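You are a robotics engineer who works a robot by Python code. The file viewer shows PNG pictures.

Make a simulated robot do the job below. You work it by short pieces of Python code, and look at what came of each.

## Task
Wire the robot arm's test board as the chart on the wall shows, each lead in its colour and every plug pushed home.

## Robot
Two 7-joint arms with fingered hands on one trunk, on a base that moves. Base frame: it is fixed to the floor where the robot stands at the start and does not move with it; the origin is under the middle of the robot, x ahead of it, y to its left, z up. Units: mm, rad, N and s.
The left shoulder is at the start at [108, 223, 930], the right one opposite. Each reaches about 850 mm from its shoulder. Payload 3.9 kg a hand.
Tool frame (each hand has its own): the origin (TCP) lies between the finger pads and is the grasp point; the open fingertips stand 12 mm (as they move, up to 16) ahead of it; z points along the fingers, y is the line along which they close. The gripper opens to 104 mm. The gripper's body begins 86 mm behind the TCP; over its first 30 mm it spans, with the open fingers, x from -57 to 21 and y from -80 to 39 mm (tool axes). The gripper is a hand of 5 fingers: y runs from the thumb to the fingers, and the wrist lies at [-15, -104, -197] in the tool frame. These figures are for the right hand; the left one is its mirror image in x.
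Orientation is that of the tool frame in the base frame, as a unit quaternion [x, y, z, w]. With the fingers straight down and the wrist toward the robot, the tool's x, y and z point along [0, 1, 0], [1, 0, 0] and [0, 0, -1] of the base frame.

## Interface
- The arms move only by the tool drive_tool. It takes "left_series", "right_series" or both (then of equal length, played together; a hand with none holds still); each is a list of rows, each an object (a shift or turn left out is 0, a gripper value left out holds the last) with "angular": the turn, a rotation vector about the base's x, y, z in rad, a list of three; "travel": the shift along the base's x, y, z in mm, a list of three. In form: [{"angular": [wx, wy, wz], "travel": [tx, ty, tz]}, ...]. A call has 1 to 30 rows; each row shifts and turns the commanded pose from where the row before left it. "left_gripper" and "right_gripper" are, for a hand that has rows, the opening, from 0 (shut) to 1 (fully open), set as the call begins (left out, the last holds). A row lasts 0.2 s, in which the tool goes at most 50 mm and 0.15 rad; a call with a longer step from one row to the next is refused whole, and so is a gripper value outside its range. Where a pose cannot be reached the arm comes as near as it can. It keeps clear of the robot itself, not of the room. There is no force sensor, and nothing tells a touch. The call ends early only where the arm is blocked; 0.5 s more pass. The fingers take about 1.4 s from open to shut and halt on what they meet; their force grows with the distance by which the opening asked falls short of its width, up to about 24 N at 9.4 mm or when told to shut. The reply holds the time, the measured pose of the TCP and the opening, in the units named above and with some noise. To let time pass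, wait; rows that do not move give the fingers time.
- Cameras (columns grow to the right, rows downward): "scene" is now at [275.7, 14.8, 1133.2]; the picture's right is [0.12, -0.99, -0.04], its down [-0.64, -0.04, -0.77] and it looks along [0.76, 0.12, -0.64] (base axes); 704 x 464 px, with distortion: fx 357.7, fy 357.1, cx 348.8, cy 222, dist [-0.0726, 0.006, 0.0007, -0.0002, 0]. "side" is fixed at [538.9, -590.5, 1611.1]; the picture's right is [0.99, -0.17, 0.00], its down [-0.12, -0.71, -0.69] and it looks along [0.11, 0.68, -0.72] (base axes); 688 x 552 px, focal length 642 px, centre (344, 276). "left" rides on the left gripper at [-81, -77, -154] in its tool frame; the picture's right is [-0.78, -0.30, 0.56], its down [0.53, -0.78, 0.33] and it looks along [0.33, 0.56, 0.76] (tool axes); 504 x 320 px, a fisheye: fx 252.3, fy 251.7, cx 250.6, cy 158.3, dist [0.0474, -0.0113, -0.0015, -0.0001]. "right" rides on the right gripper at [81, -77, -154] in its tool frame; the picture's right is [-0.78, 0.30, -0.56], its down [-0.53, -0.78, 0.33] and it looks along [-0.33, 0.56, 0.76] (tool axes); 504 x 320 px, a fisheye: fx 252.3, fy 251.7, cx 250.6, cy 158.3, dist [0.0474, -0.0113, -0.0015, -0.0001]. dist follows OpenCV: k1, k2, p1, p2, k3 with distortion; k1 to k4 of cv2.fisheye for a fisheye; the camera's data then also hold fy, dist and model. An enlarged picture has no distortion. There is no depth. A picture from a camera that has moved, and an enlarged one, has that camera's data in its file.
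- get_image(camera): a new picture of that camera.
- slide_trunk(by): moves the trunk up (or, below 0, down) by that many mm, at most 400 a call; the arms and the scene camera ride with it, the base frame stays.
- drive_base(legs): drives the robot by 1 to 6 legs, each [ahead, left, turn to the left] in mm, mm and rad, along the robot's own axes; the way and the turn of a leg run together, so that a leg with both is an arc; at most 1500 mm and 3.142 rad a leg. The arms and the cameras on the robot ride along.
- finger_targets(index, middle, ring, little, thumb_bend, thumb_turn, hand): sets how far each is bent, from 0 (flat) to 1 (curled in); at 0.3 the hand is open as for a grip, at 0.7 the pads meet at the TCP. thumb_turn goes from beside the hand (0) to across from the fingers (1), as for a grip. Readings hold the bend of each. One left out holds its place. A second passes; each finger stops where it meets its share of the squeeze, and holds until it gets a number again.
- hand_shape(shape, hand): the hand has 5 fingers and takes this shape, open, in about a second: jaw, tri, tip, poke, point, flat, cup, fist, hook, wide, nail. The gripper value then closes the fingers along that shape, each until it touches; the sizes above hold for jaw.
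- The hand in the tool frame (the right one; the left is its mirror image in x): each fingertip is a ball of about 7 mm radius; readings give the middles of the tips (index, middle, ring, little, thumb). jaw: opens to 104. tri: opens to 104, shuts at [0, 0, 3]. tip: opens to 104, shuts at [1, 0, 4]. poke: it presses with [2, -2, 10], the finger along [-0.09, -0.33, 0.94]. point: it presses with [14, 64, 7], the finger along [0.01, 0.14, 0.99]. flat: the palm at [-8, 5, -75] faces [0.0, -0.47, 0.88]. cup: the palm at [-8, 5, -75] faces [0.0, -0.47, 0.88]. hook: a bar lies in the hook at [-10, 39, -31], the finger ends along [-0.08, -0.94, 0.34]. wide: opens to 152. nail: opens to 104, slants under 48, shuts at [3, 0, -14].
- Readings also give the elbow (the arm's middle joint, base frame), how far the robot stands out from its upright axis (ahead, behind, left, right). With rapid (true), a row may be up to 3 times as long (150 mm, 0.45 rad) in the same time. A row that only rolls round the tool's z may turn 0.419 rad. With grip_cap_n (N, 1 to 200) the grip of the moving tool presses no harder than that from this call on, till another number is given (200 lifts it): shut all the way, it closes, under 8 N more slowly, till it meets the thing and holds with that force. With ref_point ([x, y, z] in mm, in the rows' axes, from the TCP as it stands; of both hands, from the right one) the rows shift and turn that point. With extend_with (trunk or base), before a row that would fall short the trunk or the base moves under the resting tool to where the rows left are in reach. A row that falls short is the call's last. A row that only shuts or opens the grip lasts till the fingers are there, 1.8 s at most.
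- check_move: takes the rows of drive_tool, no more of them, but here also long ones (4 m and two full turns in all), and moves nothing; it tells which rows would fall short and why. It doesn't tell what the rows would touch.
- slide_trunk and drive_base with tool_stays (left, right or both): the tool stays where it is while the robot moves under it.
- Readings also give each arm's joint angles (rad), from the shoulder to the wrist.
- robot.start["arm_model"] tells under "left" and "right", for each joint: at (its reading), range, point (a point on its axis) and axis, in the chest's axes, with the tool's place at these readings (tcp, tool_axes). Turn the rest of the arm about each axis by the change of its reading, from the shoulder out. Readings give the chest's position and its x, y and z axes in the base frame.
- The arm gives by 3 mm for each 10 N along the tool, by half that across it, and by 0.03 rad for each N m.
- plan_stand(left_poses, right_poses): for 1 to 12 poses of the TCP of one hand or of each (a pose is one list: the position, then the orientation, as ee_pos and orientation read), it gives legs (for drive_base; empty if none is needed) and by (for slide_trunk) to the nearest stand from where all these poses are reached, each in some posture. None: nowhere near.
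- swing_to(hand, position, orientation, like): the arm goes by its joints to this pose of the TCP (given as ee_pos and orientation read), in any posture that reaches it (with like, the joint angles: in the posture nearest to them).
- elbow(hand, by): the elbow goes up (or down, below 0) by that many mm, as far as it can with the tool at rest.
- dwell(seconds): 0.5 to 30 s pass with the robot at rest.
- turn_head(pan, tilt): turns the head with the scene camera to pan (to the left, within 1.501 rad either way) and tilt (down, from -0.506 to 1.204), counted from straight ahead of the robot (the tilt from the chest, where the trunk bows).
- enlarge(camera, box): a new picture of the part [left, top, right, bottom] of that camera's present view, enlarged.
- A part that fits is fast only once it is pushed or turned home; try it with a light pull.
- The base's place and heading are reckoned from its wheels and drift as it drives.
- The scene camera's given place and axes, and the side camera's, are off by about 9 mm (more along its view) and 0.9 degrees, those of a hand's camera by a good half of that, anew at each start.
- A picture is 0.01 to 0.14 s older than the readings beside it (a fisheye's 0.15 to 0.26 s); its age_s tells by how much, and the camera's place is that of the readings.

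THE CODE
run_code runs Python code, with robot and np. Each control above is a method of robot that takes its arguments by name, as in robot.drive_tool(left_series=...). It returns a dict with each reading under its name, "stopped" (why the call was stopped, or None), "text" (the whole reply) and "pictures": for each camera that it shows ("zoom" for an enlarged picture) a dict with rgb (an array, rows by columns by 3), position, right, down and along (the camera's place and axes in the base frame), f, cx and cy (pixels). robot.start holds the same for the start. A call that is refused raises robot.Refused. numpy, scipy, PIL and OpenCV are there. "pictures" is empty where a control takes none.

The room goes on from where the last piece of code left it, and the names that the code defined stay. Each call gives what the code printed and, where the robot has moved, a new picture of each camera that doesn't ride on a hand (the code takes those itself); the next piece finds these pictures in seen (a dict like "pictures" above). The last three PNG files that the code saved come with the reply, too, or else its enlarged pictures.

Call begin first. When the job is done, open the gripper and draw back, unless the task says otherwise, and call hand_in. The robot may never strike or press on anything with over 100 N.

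Request:
begin()

```text
The code runs in /workdir/runs/start0.
time: 0.0
left_ee_pos: [403.2, 301.4, 1111.2]
left_orientation: [0.707, 0.707, -0.002, 0.0]
left_width: 103.7
left_shape: jaw
left_bend: [0.3, 0.3, 0.3, 0.3, 0.3, 0.97]
left_fingertips: [[-5.8, 57.6, 2.7], [10.9, 58.7, 4.8], [28.5, 60.4, -0.2], [42.5, 56.2, -19.3], [0.4, -58.4, 1.1]]
left_joint angles: [2.857, 1.033, -1.335, 1.749, 1.82, -2.012, 0.791]
left_elbow: [214.7, 494.0, 1080.9]
right_ee_pos: [434.3, -29.0, 1081.3]
right_orientation: [0.707, 0.707, -0.001, 0.0]
right_width: 103.1
right_shape: jaw
right_bend: [0.3, 0.3, 0.3, 0.3, 0.3, 0.97]
right_fingertips: [[6.3, 57.2, 3.4], [-10.2, 58.8, 3.6], [-28.1, 58.7, 0.2], [-43.4, 56.4, -19.3], [0.3, -59.0, 1.4]]
right_joint angles: [2.594, 0.323, -1.131, 1.681, 1.648, -2.012, 1.381]
right_elbow: [351.2, -310.1, 1133.2]
trunk travel left (down, up): [-75.0, 316.0]
robot x, y, heading: [-0.9, 0.2, -0.001]
stands out: [512.0, 452.0, 568.0, 379.0]
chest position: [72.6, 1.3, 942.2]
chest axes: [[0.9377, -0.0005, -0.3475], [0.0, 1.0, -0.0013], [0.3475, 0.0012, 0.9377]]
head pan, tilt: [0.127, 0.339]
at 0 s; pictures: scene, side
```

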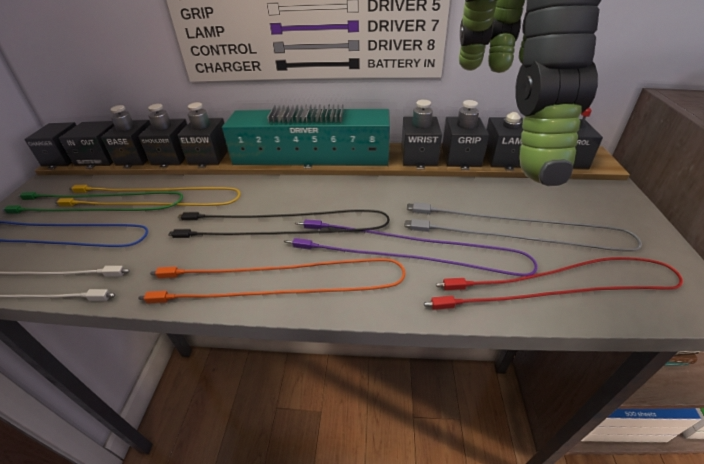

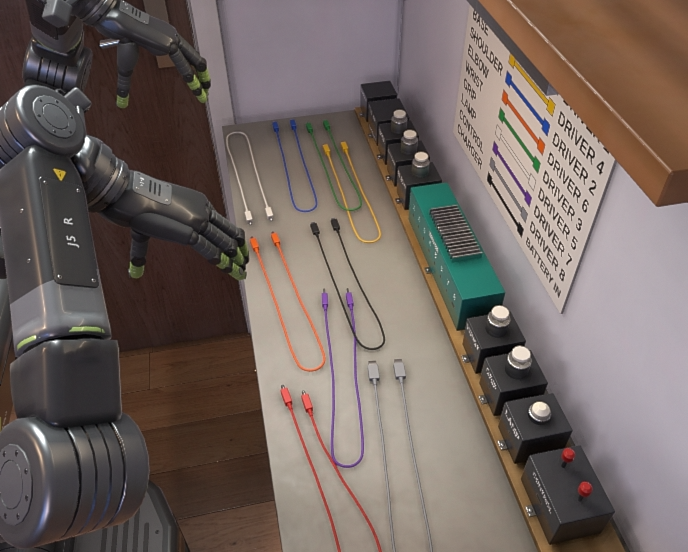

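```python
from PIL import Image
import cv2, json
print(robot.start.keys())
print(json.dumps(robot.start['arm_model'], default=lambda o:o.tolist()))
r=robot.turn_head(pan=0.2,tilt=-0.1)
print(r.keys())
p=r['pictures']['scene']
print({k:v for k,v in p.items() if k!='rgb'})
Image.fromarray(p['rgb']).resize((1408,928),Image.LANCZOS).save('a.png')
```

```text
dict_keys(['stopped', 'text', 'time', 'left_ee_pos', 'left_orientation', 'left_width', 'left_shape', 'left_bend', 'left_fingertips', 'left_joint angles', 'left_elbow', 'right_ee_pos', 'right_orientation', 'right_width', 'right_shape', 'right_bend', 'right_fingertips', 'right_joint angles', 'right_elbow', 'trunk travel left (down, up)', 'robot x, y, heading', 'stands out', 'chest position', 'chest axes', 'head pan, tilt', 'pictures', 'arm_model'])
{"left": {"at": [2.85693, 1.03254, -1.33483, 1.74934, 1.82125, -2.01236, 0.79081], "range": [[-1.15192, 2.96706], [-0.40143, 2.56563], [-2.56563, 2.56563], [0.03491, 2.51327], [-2.86234, 2.86234], [-2.00713, 2.00713], [-3.00197, 3.00197]], "point": [[37.6, 152.3, 0.2], [37.6, 221.8, 0.3], [51.6, 306.2, 48.8], [84.4, 493.0, 179.3], [85.6, 445.8, 266.1], [82.0, 313.4, 423.4], [128.4, 313.4, 393.7]], "axis": [[0.0005, -1.0, -0.0012], [-0.9604, -0.0008, 0.2786], [-0.1424, -0.8581, -0.4933], [0.9898, -0.1193, -0.0783], [0.0171, 0.6439, -0.7649], [-0.3825, -0.7026, -0.6], [-0.8425, -0.0014, 0.5386]], "slides": [false, false, false, false, false, false, false], "tcp": [248.7, 298.7, 274.9], "tool_axes": [[-0.0007, 1.0, 0.0015], [0.9372, 0.0001, 0.3487], [0.3487, 0.0017, -0.9372]]}, "right": {"at": [2.59391, 0.32289, -1.1315, 1.6804, 1.64759, -2.01167, 1.37986], "range": [[-1.15192, 2.96706], [-0.40143, 2.56563], [-2.56563, 2.56563], [0.03491, 2.51327], [-2.86234, 2.86234], [-2.00713,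 2.00713], [-3.00197, 3.00197]], "point": [[37.7, -154.7, -0.1], [37.8, -224.3, -0.2], [86.1, -255.5, 79.4], [194.7, -311.3, 274.6], [178.1, -229.9, 328.1], [123.1, -47.4, 405.3], [169.4, -47.4, 375.7]], "axis": [[0.0005, -1.0, -0.0012], [0.8549, 0.001, -0.5188], [0.4921, -0.318, 0.8104], [-0.8436, -0.4042, 0.3537], [-0.2676, 0.8873, 0.3757], [0.5289, -0.1906, 0.827], [0.8425, 0.0012, -0.5386]], "slides": [false, false, false, false, false, false, false], "tcp": [289.7, -32.1, 256.9], "tool_axes": [[-0.0006, 1.0, 0.0014], [0.9372, 0.0, 0.3487], [0.3487, 0.0015, -0.9372]]}}
dict_keys(['stopped', 'text', 'time', 'left_ee_pos', 'left_orientation', 'left_width', 'left_shape', 'left_bend', 'left_fingertips', 'left_joint angles', 'left_elbow', 'right_ee_pos', 'right_orientation', 'right_width', 'right_shape', 'right_bend', 'right_fingertips', 'right_joint angles', 'right_elbow', 'trunk travel left (down, up)', 'robot x, y, heading', 'stands out', 'chest position', 'chest axes', 'head pan, tilt', 'pictures'])
Traceback (most recent call last):
  File "code1", line 7, in <module>
    p=r['pictures']['scene']
      ~~~~~~~~~~~~~^^^^^^^^^
KeyError: 'scene'
at 1 s; pictures: scene, side
```

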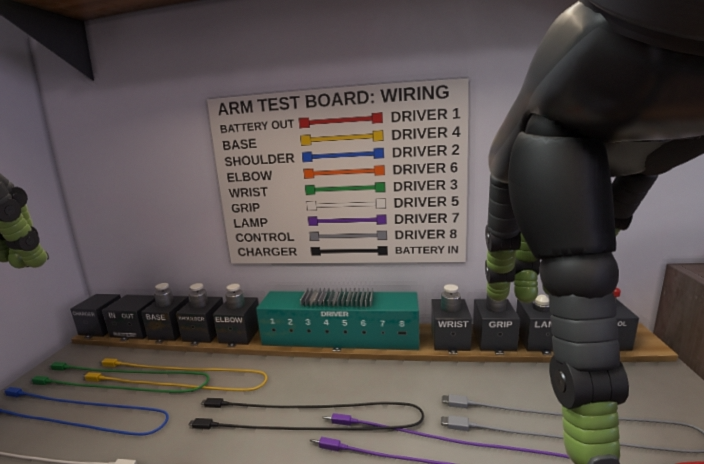

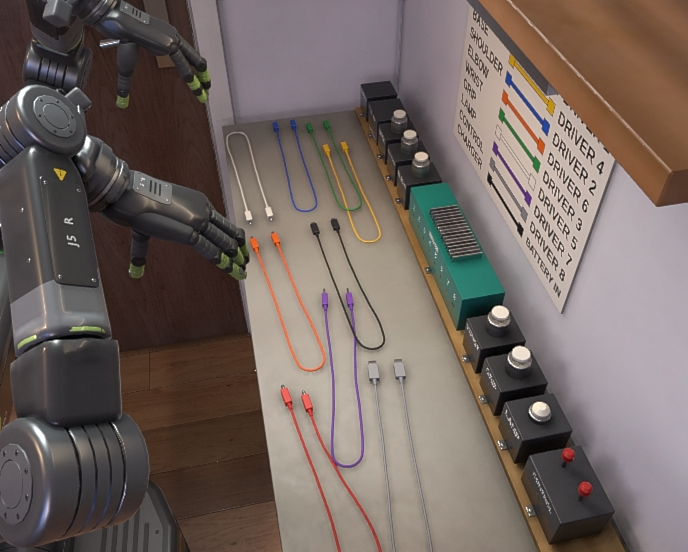

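```python
def cam(p): return {k:(np.round(v,4).tolist() if k!='rgb' and not isinstance(v,str) else v) for k,v in p.items() if k!='rgb'}
print(cam(seen['scene'])); print(cam(seen['side']))
r=robot.enlarge(camera='scene',box=[200,70,480,270]); print(cam(r['pictures']['zoom']), r['pictures']['zoom']['rgb'].shape)
r=robot.enlarge(camera='scene',box=[60,260,270,370])
r=robot.enlarge(camera='scene',box=[250,270,430,370])
```

```text
{'position': [285.4, 21.3, 1178.2], 'right': [0.1858, -0.9803, -0.0676], 'down': [-0.2558, 0.0182, -0.9666], 'along': [0.9487, 0.1969, -0.2474], 'f': 357.7, 'cx': 348.8, 'cy': 222.0, 'fy': 357.1, 'dist': [-0.0726, 0.006, 0.0007, -0.0002, 0.0], 'model': 'radial', 'age_s': 0.051}
{'position': [538.9, -590.5, 1611.1], 'right': [0.9862, -0.1654, 0.0], 'down': [-0.1194, -0.7117, -0.6923], 'along': [0.1145, 0.6827, -0.7216], 'f': 642.2, 'cx': 344.0, 'cy': 276.0, 'age_s': 0.096}
{'position': [285.4, 21.3, 1178.2], 'right': [0.1858, -0.9803, -0.0676], 'down': [-0.2558, 0.0182, -0.9666], 'along': [0.9487, 0.1969, -0.2474], 'f': 803.3, 'cx': 372.5, 'cy': 351.3, 'age_s': 0.051} (461, 704, 3)
at 1 s; pictures: 004_zoom.png, 005_zoom.png, 006_zoom.png
```

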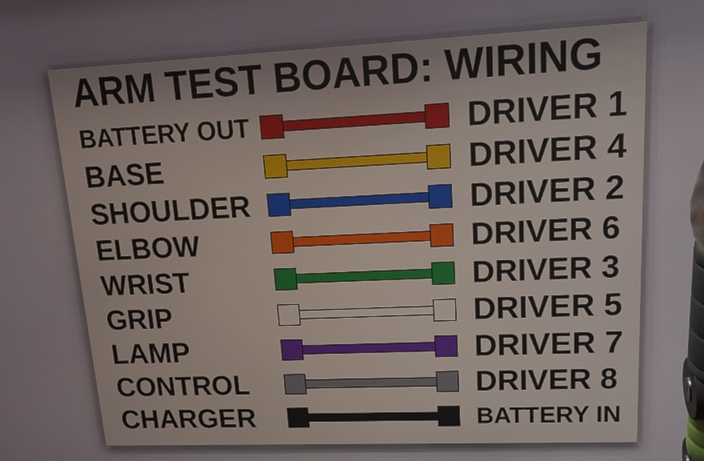

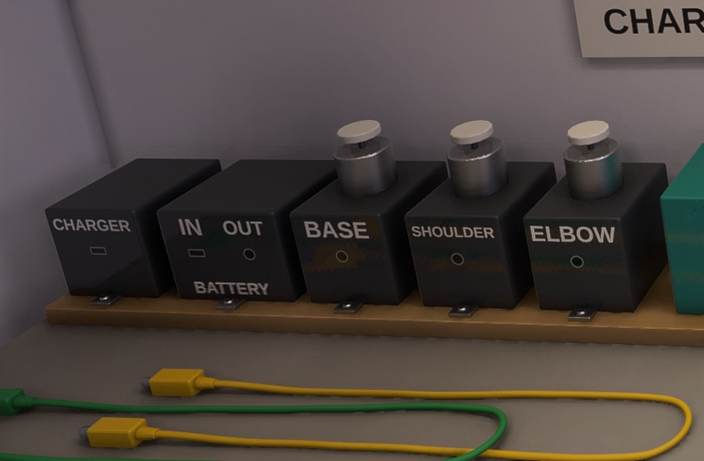

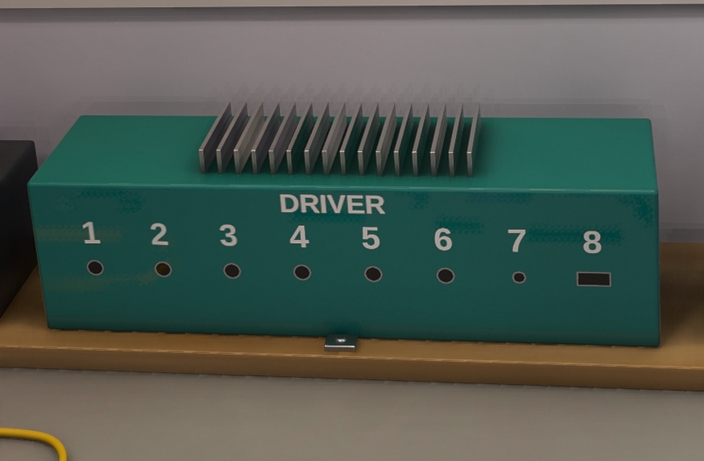

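```python
import os
S0=dict(seen)
r=robot.turn_head(pan=0.2,tilt=0.35)
L=robot.get_image(camera='left'); R=robot.get_image(camera='right')
print(cam(L['pictures']['left'])); print(cam(R['pictures']['right']))
a=np.hstack([L['pictures']['left']['rgb'],R['pictures']['right']['rgb']])
Image.fromarray(a).resize((a.shape[1]*3//2,a.shape[0]*3//2),Image.LANCZOS).save('a.png')
z1=robot.enlarge(camera='side',box=[220,105,390,255])['pictures']['zoom']
z2=robot.enlarge(camera='side',box=[260,275,430,425])['pictures']['zoom']
Image.fromarray(z1['rgb']).save('b.png');Image.fromarray(z2['rgb']).save('c.png')
```

```text
{'position': [327.9, 219.6, 1267.7], 'right': [-0.2965, -0.7767, -0.5557], 'down': [-0.7781, 0.5339, -0.331], 'along': [0.5538, 0.3341, -0.7626], 'f': 252.3, 'cx': 250.6, 'cy': 158.3, 'fy': 251.7, 'dist': [0.0474, -0.0113, -0.0015, -0.0001], 'model': 'fisheye', 'age_s': 0.172}
{'position': [358.5, 51.8, 1235.0], 'right': [0.2962, -0.7751, 0.558], 'down': [-0.7777, -0.5349, -0.3302], 'along': [0.5545, -0.3361, -0.7613], 'f': 252.3, 'cx': 250.6, 'cy': 158.3, 'fy': 251.7, 'dist': [0.0474, -0.0113, -0.0015, -0.0001], 'model': 'fisheye', 'age_s': 0.171}
at 3 s; pictures: scene, side, a.png, b.png, c.png
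```

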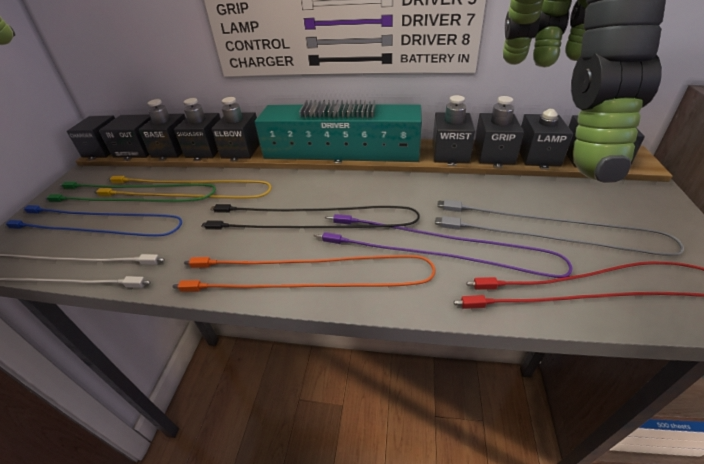

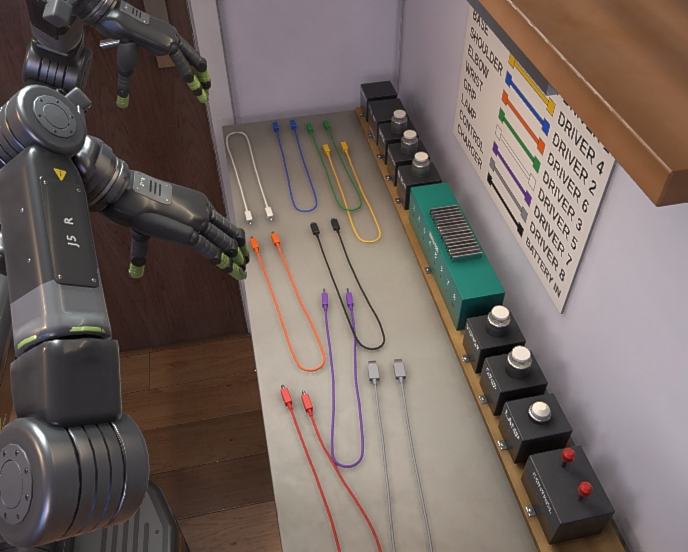

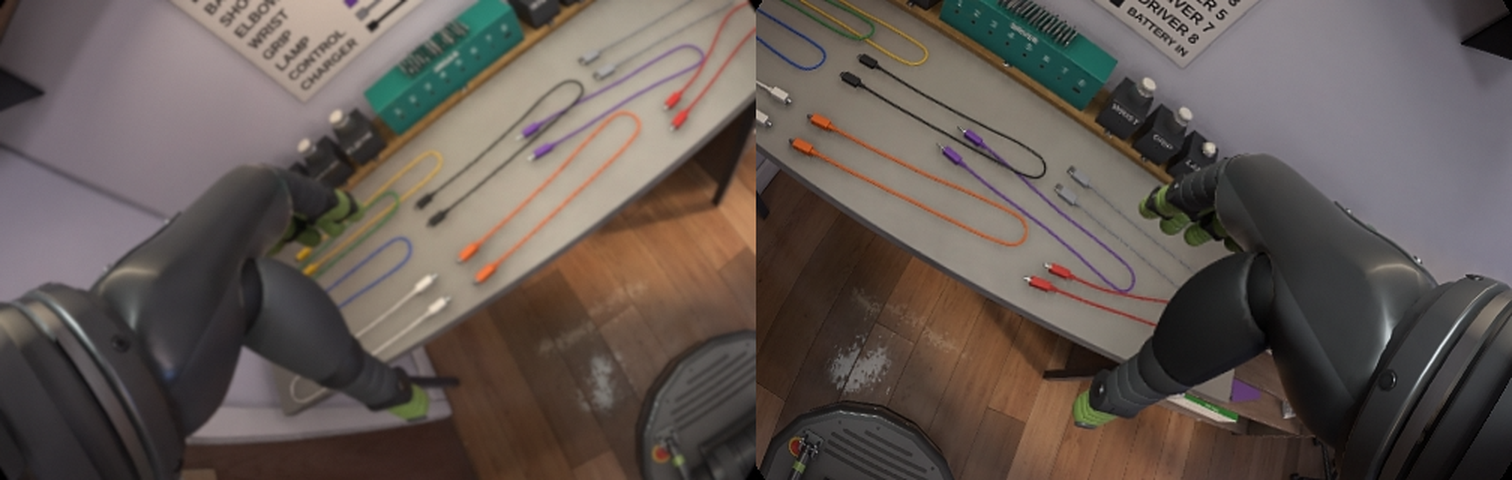

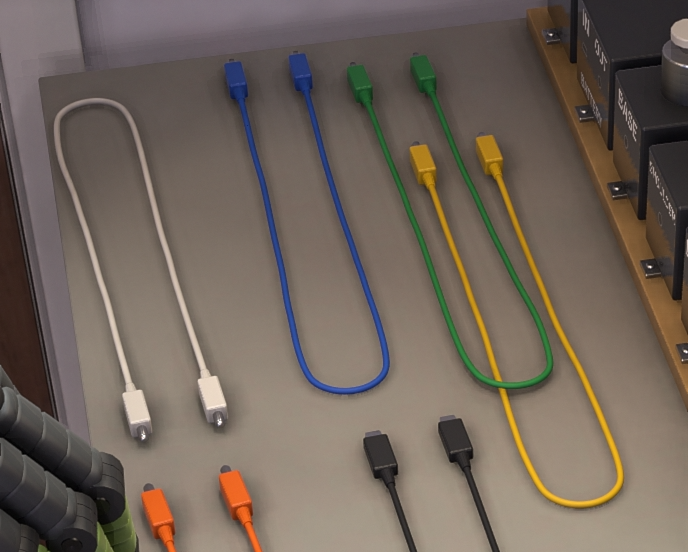

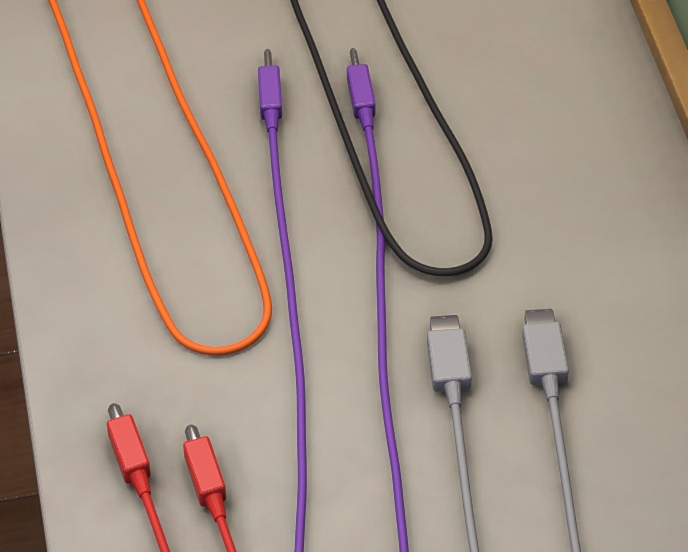

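```python
lib='''
import numpy as np, cv2, pickle
from PIL import Image, ImageDraw
from scipy.spatial.transform import Rotation as Rot
from scipy.optimize import least_squares
np.set_printoptions(precision=2,suppress=True,linewidth=160)
def Rc(p): 
    M=np.array([p['right'],p['down'],p['along']],float).T
    U,_,V=np.linalg.svd(M); return U@V
def Kof(p): return np.array([[p['f'],0,p['cx']],[0,p.get('fy',p['f']),p['cy']],[0,0,1.]])
def und(p,uv):
    uv=np.array(uv,float).reshape(-1,1,2)
    if p.get('model')=='fisheye': n=cv2.fisheye.undistortPoints(uv,Kof(p),np.array(p['dist'],float))
    elif p.get('dist') is not None: n=cv2.undistortPoints(uv,Kof(p),np.array(p['dist'],float))
    else: n=cv2.undistortPoints(uv,Kof(p),None)
    n=n.reshape(-1,2); return np.c_[n,np.ones(len(n))]
def ray(p,uv):
    d=Rc(p)@und(p,uv)[0]; return np.array(p['position'],float), d/np.linalg.norm(d)
def proj(p,X):
    X=np.array(X,float).reshape(-1,3); c=(X-np.array(p['position'],float))@Rc(p)
    if p.get('model')=='fisheye': u,_=cv2.fisheye.projectPoints(c.reshape(-1,1,3),np.zeros(3),np.zeros(3),Kof(p),np.array(p['dist'],float))
    else: u,_=cv2.projectPoints(c.reshape(-1,1,3),np.zeros(3),np.zeros(3),Kof(p),np.array(p['dist'],float) if p.get('dist') is not None else None)
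    u=u.reshape(-1,2); return u[0] if len(u)==1 else u
def tri(obs):
    A=np.zeros((3,3));b=np.zeros(3);rs=[ray(p,uv) for p,uv in obs]
    for o,d in rs:
        M=np.eye(3)-np.outer(d,d);A+=M;b+=M@o
    X=np.linalg.solve(A,b)
    return X,[round(float(np.linalg.norm(np.cross(X-o,d))),2) for o,d in rs]
def onplane(p,uv,val,ax=2):
    o,d=ray(p,uv); return o+d*(val-o[ax])/d[ax]
def cam(p): return {k:(np.round(v,4).tolist() if not isinstance(v,str) else v) for k,v in p.items() if k!='rgb'}
def save(a,name,s=1):
    im=Image.fromarray(a)
    if s!=1: im=im.resize((int(im.width*s),int(im.height*s)),Image.LANCZOS)
    im.save(name)
'''
open('/workdir/lib1.py','w').write(lib); exec(lib)
sc=seen['scene']; sd=seen['side']
pts={'red1':((472,302),(286,396)),'red2':((484,283),(307,402)),'or1':((189,286),(255,243)),'or2':((200,262),(277,239)),
'pur1':((331,237),(325,299)),'pur2':((342,218),(350,299)),'grey1':((450,222),(374,372)),'grey2':((452,205),(400,371)),'blk1':((215,224),(315,228)),'blk2':((224,208),(336,224)),
'wh1':((134,282),(249,215)),'wh2':((148,259),(269,212)),'bl1':((17,224),(277,126)),'bl2':((32,209),(293,125)),'y1':((105,191),(327,148)),'y2':((118,179),(345,146)),
'knobW':((456,100),(499,313)),'knobG':((505,101),(520,354)),'knobE':((229,101),(421,157))}
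for k,(a,b) in pts.items(): print(k,*tri([(sc,a),(sd,b)]))
```

```text
red1 [542.16 -47.52 793.34] [0.38, 0.38]
red2 [571.88 -63.4  793.93] [0.48, 0.48]
or1 [520.24 301.6  789.85] [2.51, 2.51]
or2 [561.93 307.49 789.55] [3.47, 3.47]
pur1 [628.65 136.87 794.43] [2.36, 2.36]
pur2 [670.66 129.48 795.07] [2.53, 2.53]
grey1 [680.94 -26.3  794.12] [1.15, 1.15]
grey2 [721.18 -30.61 794.13] [1.61, 1.61]
blk1 [635.81 320.25 794.86] [3.34, 3.34]
blk2 [677.1  325.83 793.66] [3.03, 3.03]
wh1 [514.05 381.73 791.5 ] [2.6, 2.6]
wh2 [553.33 383.94 793.69] [4.08, 4.08]
bl1 [595.05 683.09 795.32] [6.52, 6.52]
bl2 [630.73 679.78 798.87] [8.85, 8.85]
y1 [695.05 572.63 799.17] [5.78, 5.78]
y2 [735.29 575.78 798.06] [6.16, 6.16]
knobW [860.83 -29.84 903.87] [1.46, 1.46]
knobG [ 864.12 -106.58  903.85] [0.26, 0.26]
knobE [843.38 362.34 905.12] [4.31, 4.31]
at 3 s; pictures: none, as the robot has not moved
```

```python
def rd(r,h='right'): print(r['time'],r['stopped'],r[h+'_ee_pos'],r[h+'_orientation'],'w',r[h+'_width'],r[h+'_shape'],r[h+'_bend'],'\n  tips',r[h+'_fingertips'])
Z0={'angular':[0,0,0],'travel':[0,0,0]}
ims=[]
for sh in ['tri','tip','nail']:
    r=robot.hand_shape(shape=sh,hand='right'); rd(r)
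    for g in [0.3,0.12]:
        r=robot.drive_tool(right_series=[Z0],right_gripper=g); rd(r)
    print(list(r['pictures'].keys()))
    a=robot.enlarge(camera='side',box=[80,140,280,300])['pictures']['zoom']['rgb']
    b=robot.get_image(camera='right')['pictures']['right']['rgb']
    b=cv2.resize(b,(688,437))
    ims.append(np.vstack([a,b]))
save(np.hstack(ims),'a.png',0.9)
```

```text
3.5 None [434.6, -29.1, 1081.3] [0.707, 0.707, -0.001, 0.0] w 101.9 tri [0.31, 0.3, 0.93, 0.92, 0.3, 0.97] 
  tips [[9.1, 57.2, 3.7], [-9.2, 59.2, 4.4], [-24.1, -6.8, -52.0], [-36.7, -8.4, -56.0], [0.3, -59.0, 1.4]]
5.9 None [435.3, -31.5, 1082.0] [0.707, 0.707, -0.001, 0.0] w 30.7 tri [0.58, 0.58, 0.95, 0.96, 0.58, 1.0] 
  tips [[9.2, 21.8, 3.9], [-8.6, 22.9, 3.9], [-25.0, -6.7, -56.3], [-36.6, -8.3, -60.7], [0.1, -24.0, 2.9]]
7.2 None [435.4, -31.4, 1082.0] [0.707, 0.707, -0.001, 0.0] w 12.1 tri [0.65, 0.65, 0.95, 0.96, 0.65, 1.0] 
  tips [[8.4, 12.4, 4.7], [-9.4, 14.3, 4.2], [-25.0, -6.7, -56.3], [-37.2, -9.1, -61.8], [0.1, -14.2, 2.8]]
[]
8.1 None [435.4, -31.4, 1082.0] [0.707, 0.707, -0.001, 0.0] w 95.1 tip [0.32, 0.92, 0.95, 0.96, 0.34, 1.0] 
  tips [[1.1, 55.7, 3.9], [-9.0, -4.2, -46.0], [-25.0, -6.7, -56.3], [-37.2, -9.1, -61.8], [0.6, -58.1, 2.0]]
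10.0 None [435.4, -31.5, 1082.0] [0.707, 0.707, -0.001, 0.0] w 28.3 tip [0.59, 0.93, 0.95, 0.96, 0.59, 1.0] 
  tips [[1.9, 20.1, 4.0], [-9.2, -4.1, -46.4], [-24.7, -7.1, -54.0], [-35.4, -7.8, -62.4], [-0.3, -22.5, 3.2]]
11.2 None [435.4, -31.4, 1082.0] [0.707, 0.707, -0.001, 0.0] w 10.7 tip [0.68, 0.93, 0.95, 0.97, 0.66, 1.0] 
  tips [[1.4, 9.3, 2.5], [-8.6, -4.4, -48.6], [-24.5, -6.7, -56.5], [-35.4, -7.8, -62.4], [-0.2, -11.0, 1.7]]
[]
12.1 None [435.4, -31.4, 1082.0] [0.707, 0.707, -0.001, 0.0] w 98.8 nail [0.3, 0.93, 0.95, 0.96, 0.34, 0.98] 
  tips [[-0.1, 58.4, 1.3], [-8.6, -4.0, -46.3], [-25.2, -6.5, -54.5], [-35.4, -7.8, -62.4], [0.3, -58.4, 1.3]]
14.1 None [435.4, -31.4, 1082.0] [0.707, 0.707, -0.001, 0.0] w 29.4 nail [0.71, 0.93, 0.95, 0.96, 0.5, 1.0] 
  tips [[1.6, 20.7, -14.1], [-9.5, -3.5, -48.0], [-25.4, -7.0, -56.3], [-36.1, -8.0, -62.1], [2.2, -21.6, -15.4]]
15.6 None [435.4, -31.4, 1082.0] [0.707, 0.707, -0.001, 0.0] w 12.2 nail [0.74, 0.93, 0.96, 0.96, 0.5, 1.0] 
  tips [[2.8, 11.9, -14.2], [-9.5, -3.5, -48.0], [-25.4, -7.0, -56.3], [-36.0, -8.6, -61.6], [1.8, -13.4, -16.5]]
[]
at 16 s; pictures: scene, side, a.png
```

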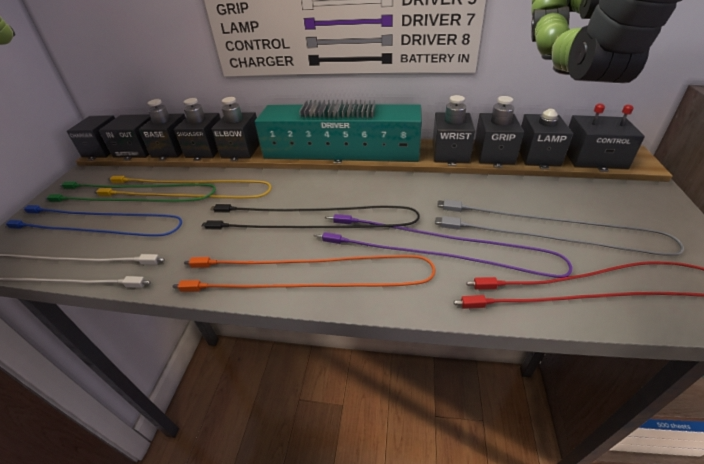

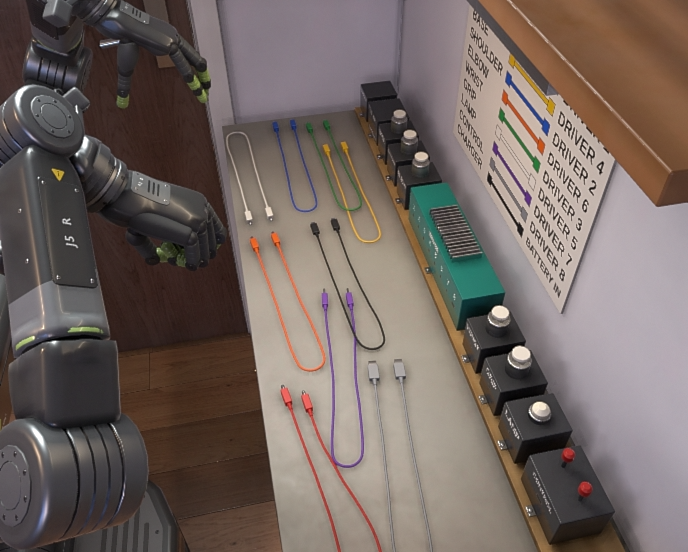

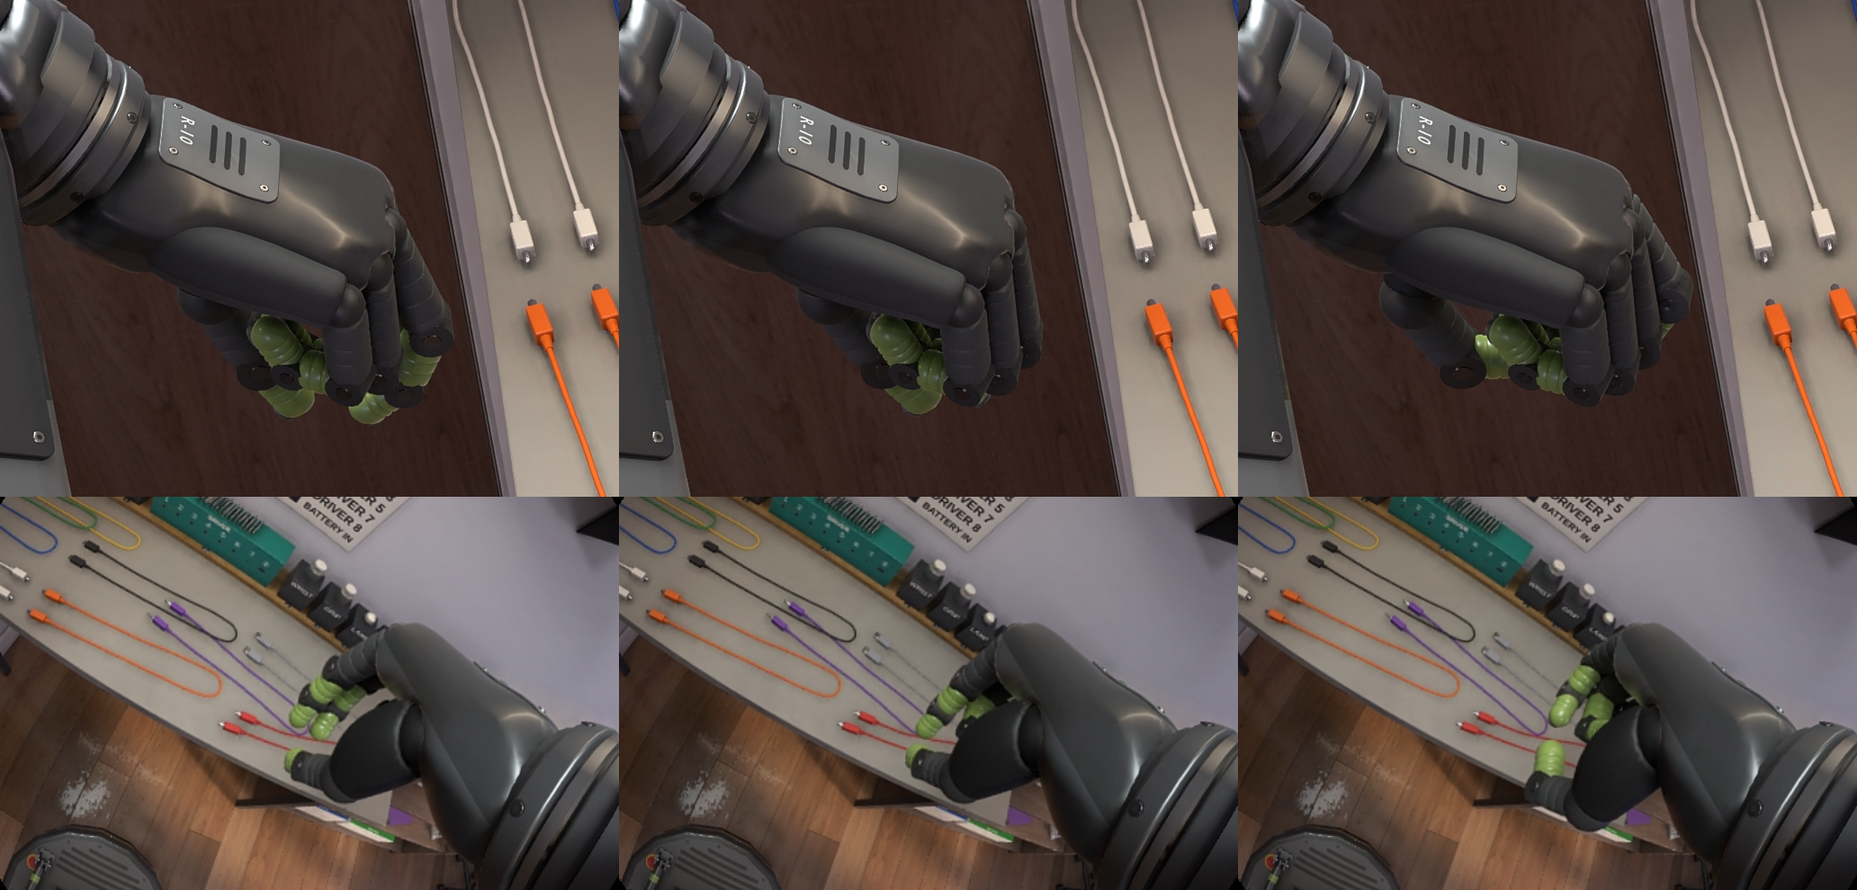

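```python
r=robot.hand_shape(shape='tri',hand='right')
r=robot.slide_trunk(by=200,tool_stays='both'); print(r['text'])
ims=[];room=[]
for pan,tilt in [(1.3,0.5),(0.6,0.1),(-0.9,0.5),(0.0,1.1)]:
    robot.turn_head(pan=pan,tilt=tilt)
    p=robot.get_image(camera='scene')['pictures']['scene']; room.append(p); ims.append(p['rgb']); print(cam(p))
save(np.vstack([np.hstack(ims[:2]),np.hstack(ims[2:])]),'a.png')
r=robot.turn_head(pan=0.2,tilt=0.7)
```

```text
time: 20.0
left_ee_pos: [403.3, 301.1, 1110.8]
left_orientation: [0.707, 0.707, -0.002, 0.0]
left_width: 103.7
left_shape: jaw
left_bend: [0.3, 0.3, 0.3, 0.3, 0.3, 0.97]
left_fingertips: [[-5.8, 57.6, 2.7], [10.9, 58.7, 4.8], [28.5, 60.4, -0.2], [42.5, 56.2, -19.3], [0.4, -58.4, 1.1]]
left_joint angles: [2.244, 1.306, -1.695, 2.182, 1.482, -1.454, 0.883]
left_elbow: [112.4, 531.9, 1212.5]
right_ee_pos: [435.2, -29.6, 1081.5]
right_orientation: [0.707, 0.707, -0.001, 0.0]
right_width: 98.5
right_shape: tri
right_bend: [0.3, 0.3, 0.95, 0.96, 0.34, 0.97]
right_fingertips: [[8.9, 57.8, 2.7], [-9.3, 59.6, 3.4], [-25.4, -7.0, -56.3], [-36.0, -8.6, -61.6], [1.3, -59.8, 0.5]]
right_joint angles: [1.951, 0.452, -1.51, 2.007, 1.281, -1.62, 1.539]
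right_elbow: [313.9, -346.9, 1256.4]
trunk travel left (down, up): [-275.0, 116.0]
robot x, y, heading: [-0.9, 0.2, -0.001]
stands out: [511.0, 382.0, 604.0, 406.0]
chest position: [-13.7, 0.4, 1158.8]
chest axes: [[0.9986, -0.0001, -0.053], [0.0, 1.0, -0.0013], [0.053, 0.0013, 0.9986]]
head pan, tilt: [0.199, 0.351]
{'position': [45.6, 100.3, 1387.6], 'right': [0.9623, -0.2672, -0.0507], 'down': [-0.1743, -0.4628, -0.8692], 'along': [0.2088, 0.8452, -0.4919], 'f': 357.7, 'cx': 348.8, 'cy': 222.0, 'fy': 357.1, 'dist': [-0.0726, 0.006, 0.0007, -0.0002, 0.0], 'model': 'radial', 'age_s': 0.039}
{'position': [106.8, 61.1, 1426.4], 'right': [0.5643, -0.8251, -0.0288], 'down': [-0.1346, -0.0575, -0.9892], 'along': [0.8145, 0.5621, -0.1436], 'f': 357.7, 'cx': 348.8, 'cy': 222.0, 'fy': 357.1, 'dist': [-0.0726, 0.006, 0.0007, -0.0002, 0.0], 'model': 'radial', 'age_s': 0.039}
{'position': [81.9, -78.2, 1385.8], 'right': [-0.7811, -0.623, 0.0422], 'down': [-0.3449, 0.3741, -0.8609], 'along': [0.5205, -0.687, -0.5071], 'f': 357.7, 'cx': 348.8, 'cy': 222.0, 'fy': 357.1, 'dist': [-0.0726, 0.006, 0.0007, -0.0002, 0.0], 'model': 'radial', 'age_s': 0.034}
{'position': [84.6, 1.6, 1332.8], 'right': [-0.0017, -1.0, 0.0014], 'down': [-0.9128, 0.001, -0.4084], 'along': [0.4084, -0.0019, -0.9128], 'f': 357.7, 'cx': 348.8, 'cy': 222.0, 'fy': 357.1, 'dist': [-0.0726, 0.006, 0.0007, -0.0002, 0.0], 'model': 'radial', 'age_s': 0.031}
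at 28 s; pictures: scene, side, a.png
```

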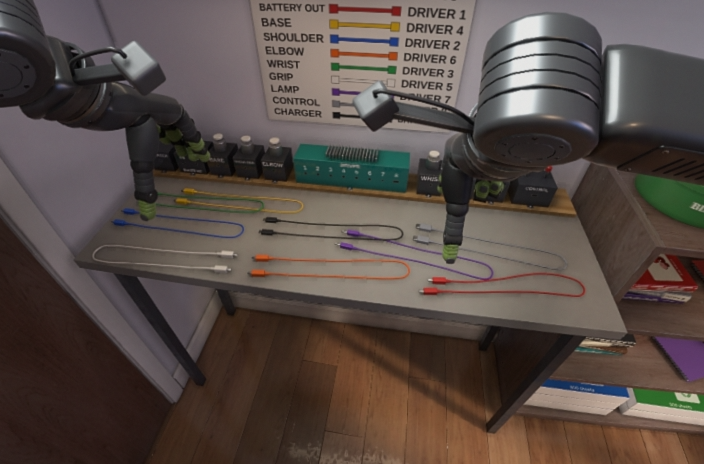

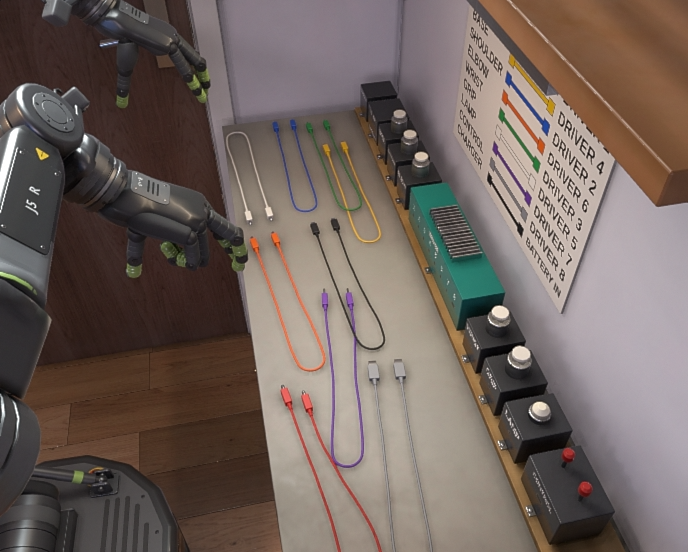

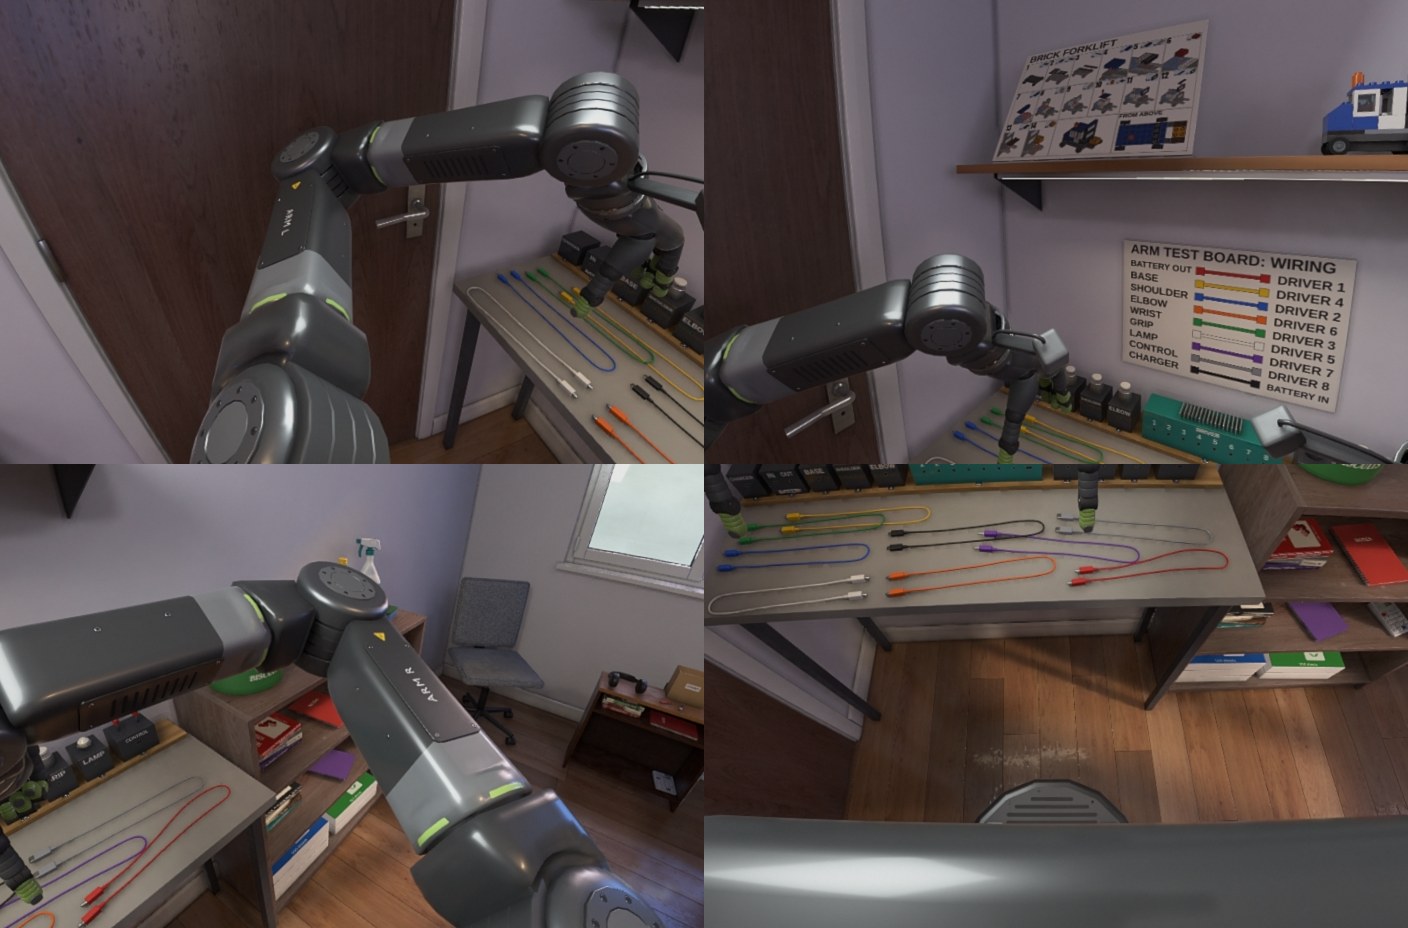

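```python
sc2=seen['scene']
print('floor door', onplane(room[3],(862-704,740-464),0), onplane(room[3],(850-704,810-464),0), onplane(room[0],(415,440),0), onplane(sd,(245,335),0),onplane(sd,(60,360),0))
print('table corners', onplane(sc2,(76,260),788), onplane(sc2,(626,333),788), onplane(sd,(223,126),788),onplane(sd,(283,550),788),onplane(sd,(360,110),788))
print('handle tip',tri([(room[0],(378,225)),(room[1],(787-704,433))]), 'root',tri([(room[0],(424,210)),(room[1],(850-704,398))]))
print('base front',onplane(room[3],(1050-704,780-464),250))
# shelf edge
for x in [650,700,750]: print('shelf',onplane(room[1],(1300-704,160),x,0), onplane(room[1],(958-704,168),x,0), onplane(sd,(660,205),x,0))
lib2='''
AM=robot.start['arm_model']
def fk(h,q,full=False):
    m=AM[h]; R=np.eye(3); t=np.zeros(3); P=[];AX=[]
    for i in range(7):
        a=np.array(m['axis'][i]);a=a/np.linalg.norm(a);p=np.array(m['point'][i])
        P.append(R@p+t);AX.append(R@a)
        Ri=Rot.from_rotvec(a*(q[i]-m['at'][i])).as_matrix()
        t=R@(p-Ri@p)+t; R=R@Ri
    T=np.array(m['tool_axes']).T; U,_,V=np.linalg.svd(T);T=U@V
    x=R@np.array(m['tcp'])+t
    return (x,R@T,np.array(P),np.array(AX)) if full else (x,R@T)
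def chest(r): 
    M=np.array(r['chest axes']).T;U,_,V=np.linalg.svd(M); return np.array(r['chest position']),U@V
def ik(h,pos,R,ch,q0,wq=0.02,qref=None,it=60):
    c,C=ch; p=C.T@(np.array(pos)-c); Rt=C.T@R; rg=np.array(AM[h]['range']); q=np.clip(np.array(q0,float),rg[:,0]+.02,rg[:,1]-.02)
    for k in range(it):
        x,Rr,P,A=fk(h,q,True)
        e=np.r_[(p-x)/300,Rot.from_matrix(Rt@Rr.T).as_rotvec()]
        if np.abs(e).max()<2e-4: break
        J=np.vstack([np.cross(A,x-P).T/300,A.T])
        w=np.ones(7)
        for _ in range(2):
            Jw=J*w; dq=w*(Jw.T@np.linalg.solve(Jw@Jw.T+1e-3*np.eye(6),e))
            bad=((q+dq>rg[:,1]-.02)&(q>rg[:,1]-.03))|((q+dq<rg[:,0]+.02)&(q<rg[:,0]+.03))
            if not bad.any(): break
            w[bad]=0
        dq*=min(1,0.4/max(1e-9,np.abs(dq).max()))
        q=np.clip(q+dq,rg[:,0]+.02,rg[:,1]-.02)
    x,Rr,P,A=fk(h,q,True)
    return q,np.linalg.norm(p-x)+300*np.linalg.norm(Rot.from_matrix(Rt@Rr.T).as_rotvec()),(P@C.T+c)
def margin(h,q):
    rg=np.array(AM[h]['range']); return np.minimum(q-rg[:,0],rg[:,1]-q)
def toolR(yaw,tilt=0,roll=0):
    # yaw: heading of tool +x in base; tilt: fingers lean toward tool +x ; roll about heading axis
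    R0=np.array([[1,0,0],[0,-1,0],[0,0,-1.]]).T
    return Rot.from_euler('z',yaw).as_matrix()@Rot.from_euler('x',roll).as_matrix()@Rot.from_euler('y',-tilt).as_matrix()@R0
'''
open('/workdir/lib2.py','w').write(lib2); exec(lib2)
c,C=chest(r)
for h in ['left','right']:
    x,R,P,A=fk(h,r[h+'_joint angles'],True); print(C@x+c,r[h+'_ee_pos'],'\n',P@C.T+c)
print(toolR(0,0.5))
```

```text
floor door [450.83 743.61   0.  ] [187.97 736.05   0.  ] [420.04 766.73   0.  ] [439.4  728.48   0.  ] [-130.09  724.29    0.  ]
table corners [476.65 722.56 788.  ] [ 519.25 -408.04  788.  ] [475.06 703.3  788.  ] [ 514.53 -270.97  788.  ] [796.64 717.78 788.  ]
handle tip (array([266.39, 734.4 , 999.78]), [1.41, 1.41]) root (array([ 378.95,  739.15, 1008.25]), [3.13, 3.13])
base front [261.8    8.15 250.  ]
shelf [ 650.     52.07 1432.85] [ 650.    688.89 1438.17] [ 650.   -467.25 1494.18]
shelf [ 700.     51.24 1433.44] [ 700.    746.67 1439.25] [ 700.   -411.78 1441.56]
shelf [ 750.     50.41 1434.04] [ 750.    804.46 1440.34] [ 750.   -356.31 1388.94]
[ 400.93  299.37 1113.66] [402.8, 301.5, 1111.2] 
 [[  23.76  152.7  1156.81]
 [  23.77  222.2  1156.8 ]
 [  44.51  317.16 1171.77]
 [ 109.94  533.42 1215.95]
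 [ 178.71  472.1  1251.64]
 [ 296.69  314.51 1311.06]
 [ 329.77  314.41 1267.  ]]
[ 432.07  -32.44 1084.27] [434.1, -30.1, 1082.0] 
 [[  23.84 -154.3  1156.91]
 [  23.91 -223.9  1156.86]
 [ 107.45 -266.73 1185.65]
 [ 310.42 -348.88 1256.83]
 [ 328.68 -252.6  1269.53]
 [ 327.71  -47.3  1281.5 ]
 [ 360.78  -47.4  1237.61]]
[[ 0.88  0.    0.48]
 [ 0.   -1.    0.  ]
 [ 0.48  0.   -0.88]]
at 28 s; pictures: none, as the robot has not moved
```

```python
s0=S0['scene']
robot.turn_head(pan=0.2,tilt=0.5)
zs=robot.enlarge(camera='side',box=[400,180,540,330])['pictures']['zoom']; save(zs['rgb'],'a.png',1.5)
zs2=robot.enlarge(camera='side',box=[450,310,630,552])['pictures']['zoom']; save(zs2['rgb'],'b.png',1.5)
names=['CH','IN','OUT','BASE','SH','EL','D1','D2','D3','D4','D5','D6','D7','D8','WR','GR','LA']
uv=[(84,322),(111,323),(125,324),(154,325),(192,328),(228,330),(273,330),(290,331),(308,331),(326,332),(344,332),(363,333),(382,333),(401,334),(452,336),(499,336),(546,337)]
for n,u in zip(names,uv):
    o,d=ray(s0,u); nrm=np.array([1,0.037,0]); t=(825-nrm@o)/(nrm@d); print(n,o+t*d)
```

```text
CH [799.12 699.5  841.41]
IN [801.66 630.84 842.51]
OUT [802.91 597.07 841.87]
BASE [805.41 529.33 842.79]
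SH [808.48 446.59 839.92]
EL [811.23 372.26 838.74]
D1 [814.5  283.73 842.01]
D2 [815.68 251.9  841.04]
D3 [816.91 218.62 842.08]
D4 [818.11 186.19 841.02]
D5 [819.3  154.17 841.89]
D6 [820.52 121.09 840.74]
D7 [821.73  88.43 841.47]
D8 [822.92  56.34 840.17]
WR [826.04 -27.98 837.64]
GR [ 828.84 -103.7   838.3 ]
LA [ 831.6  -178.34  836.53]
at 29 s; pictures: scene, side, a.png, b.png
```

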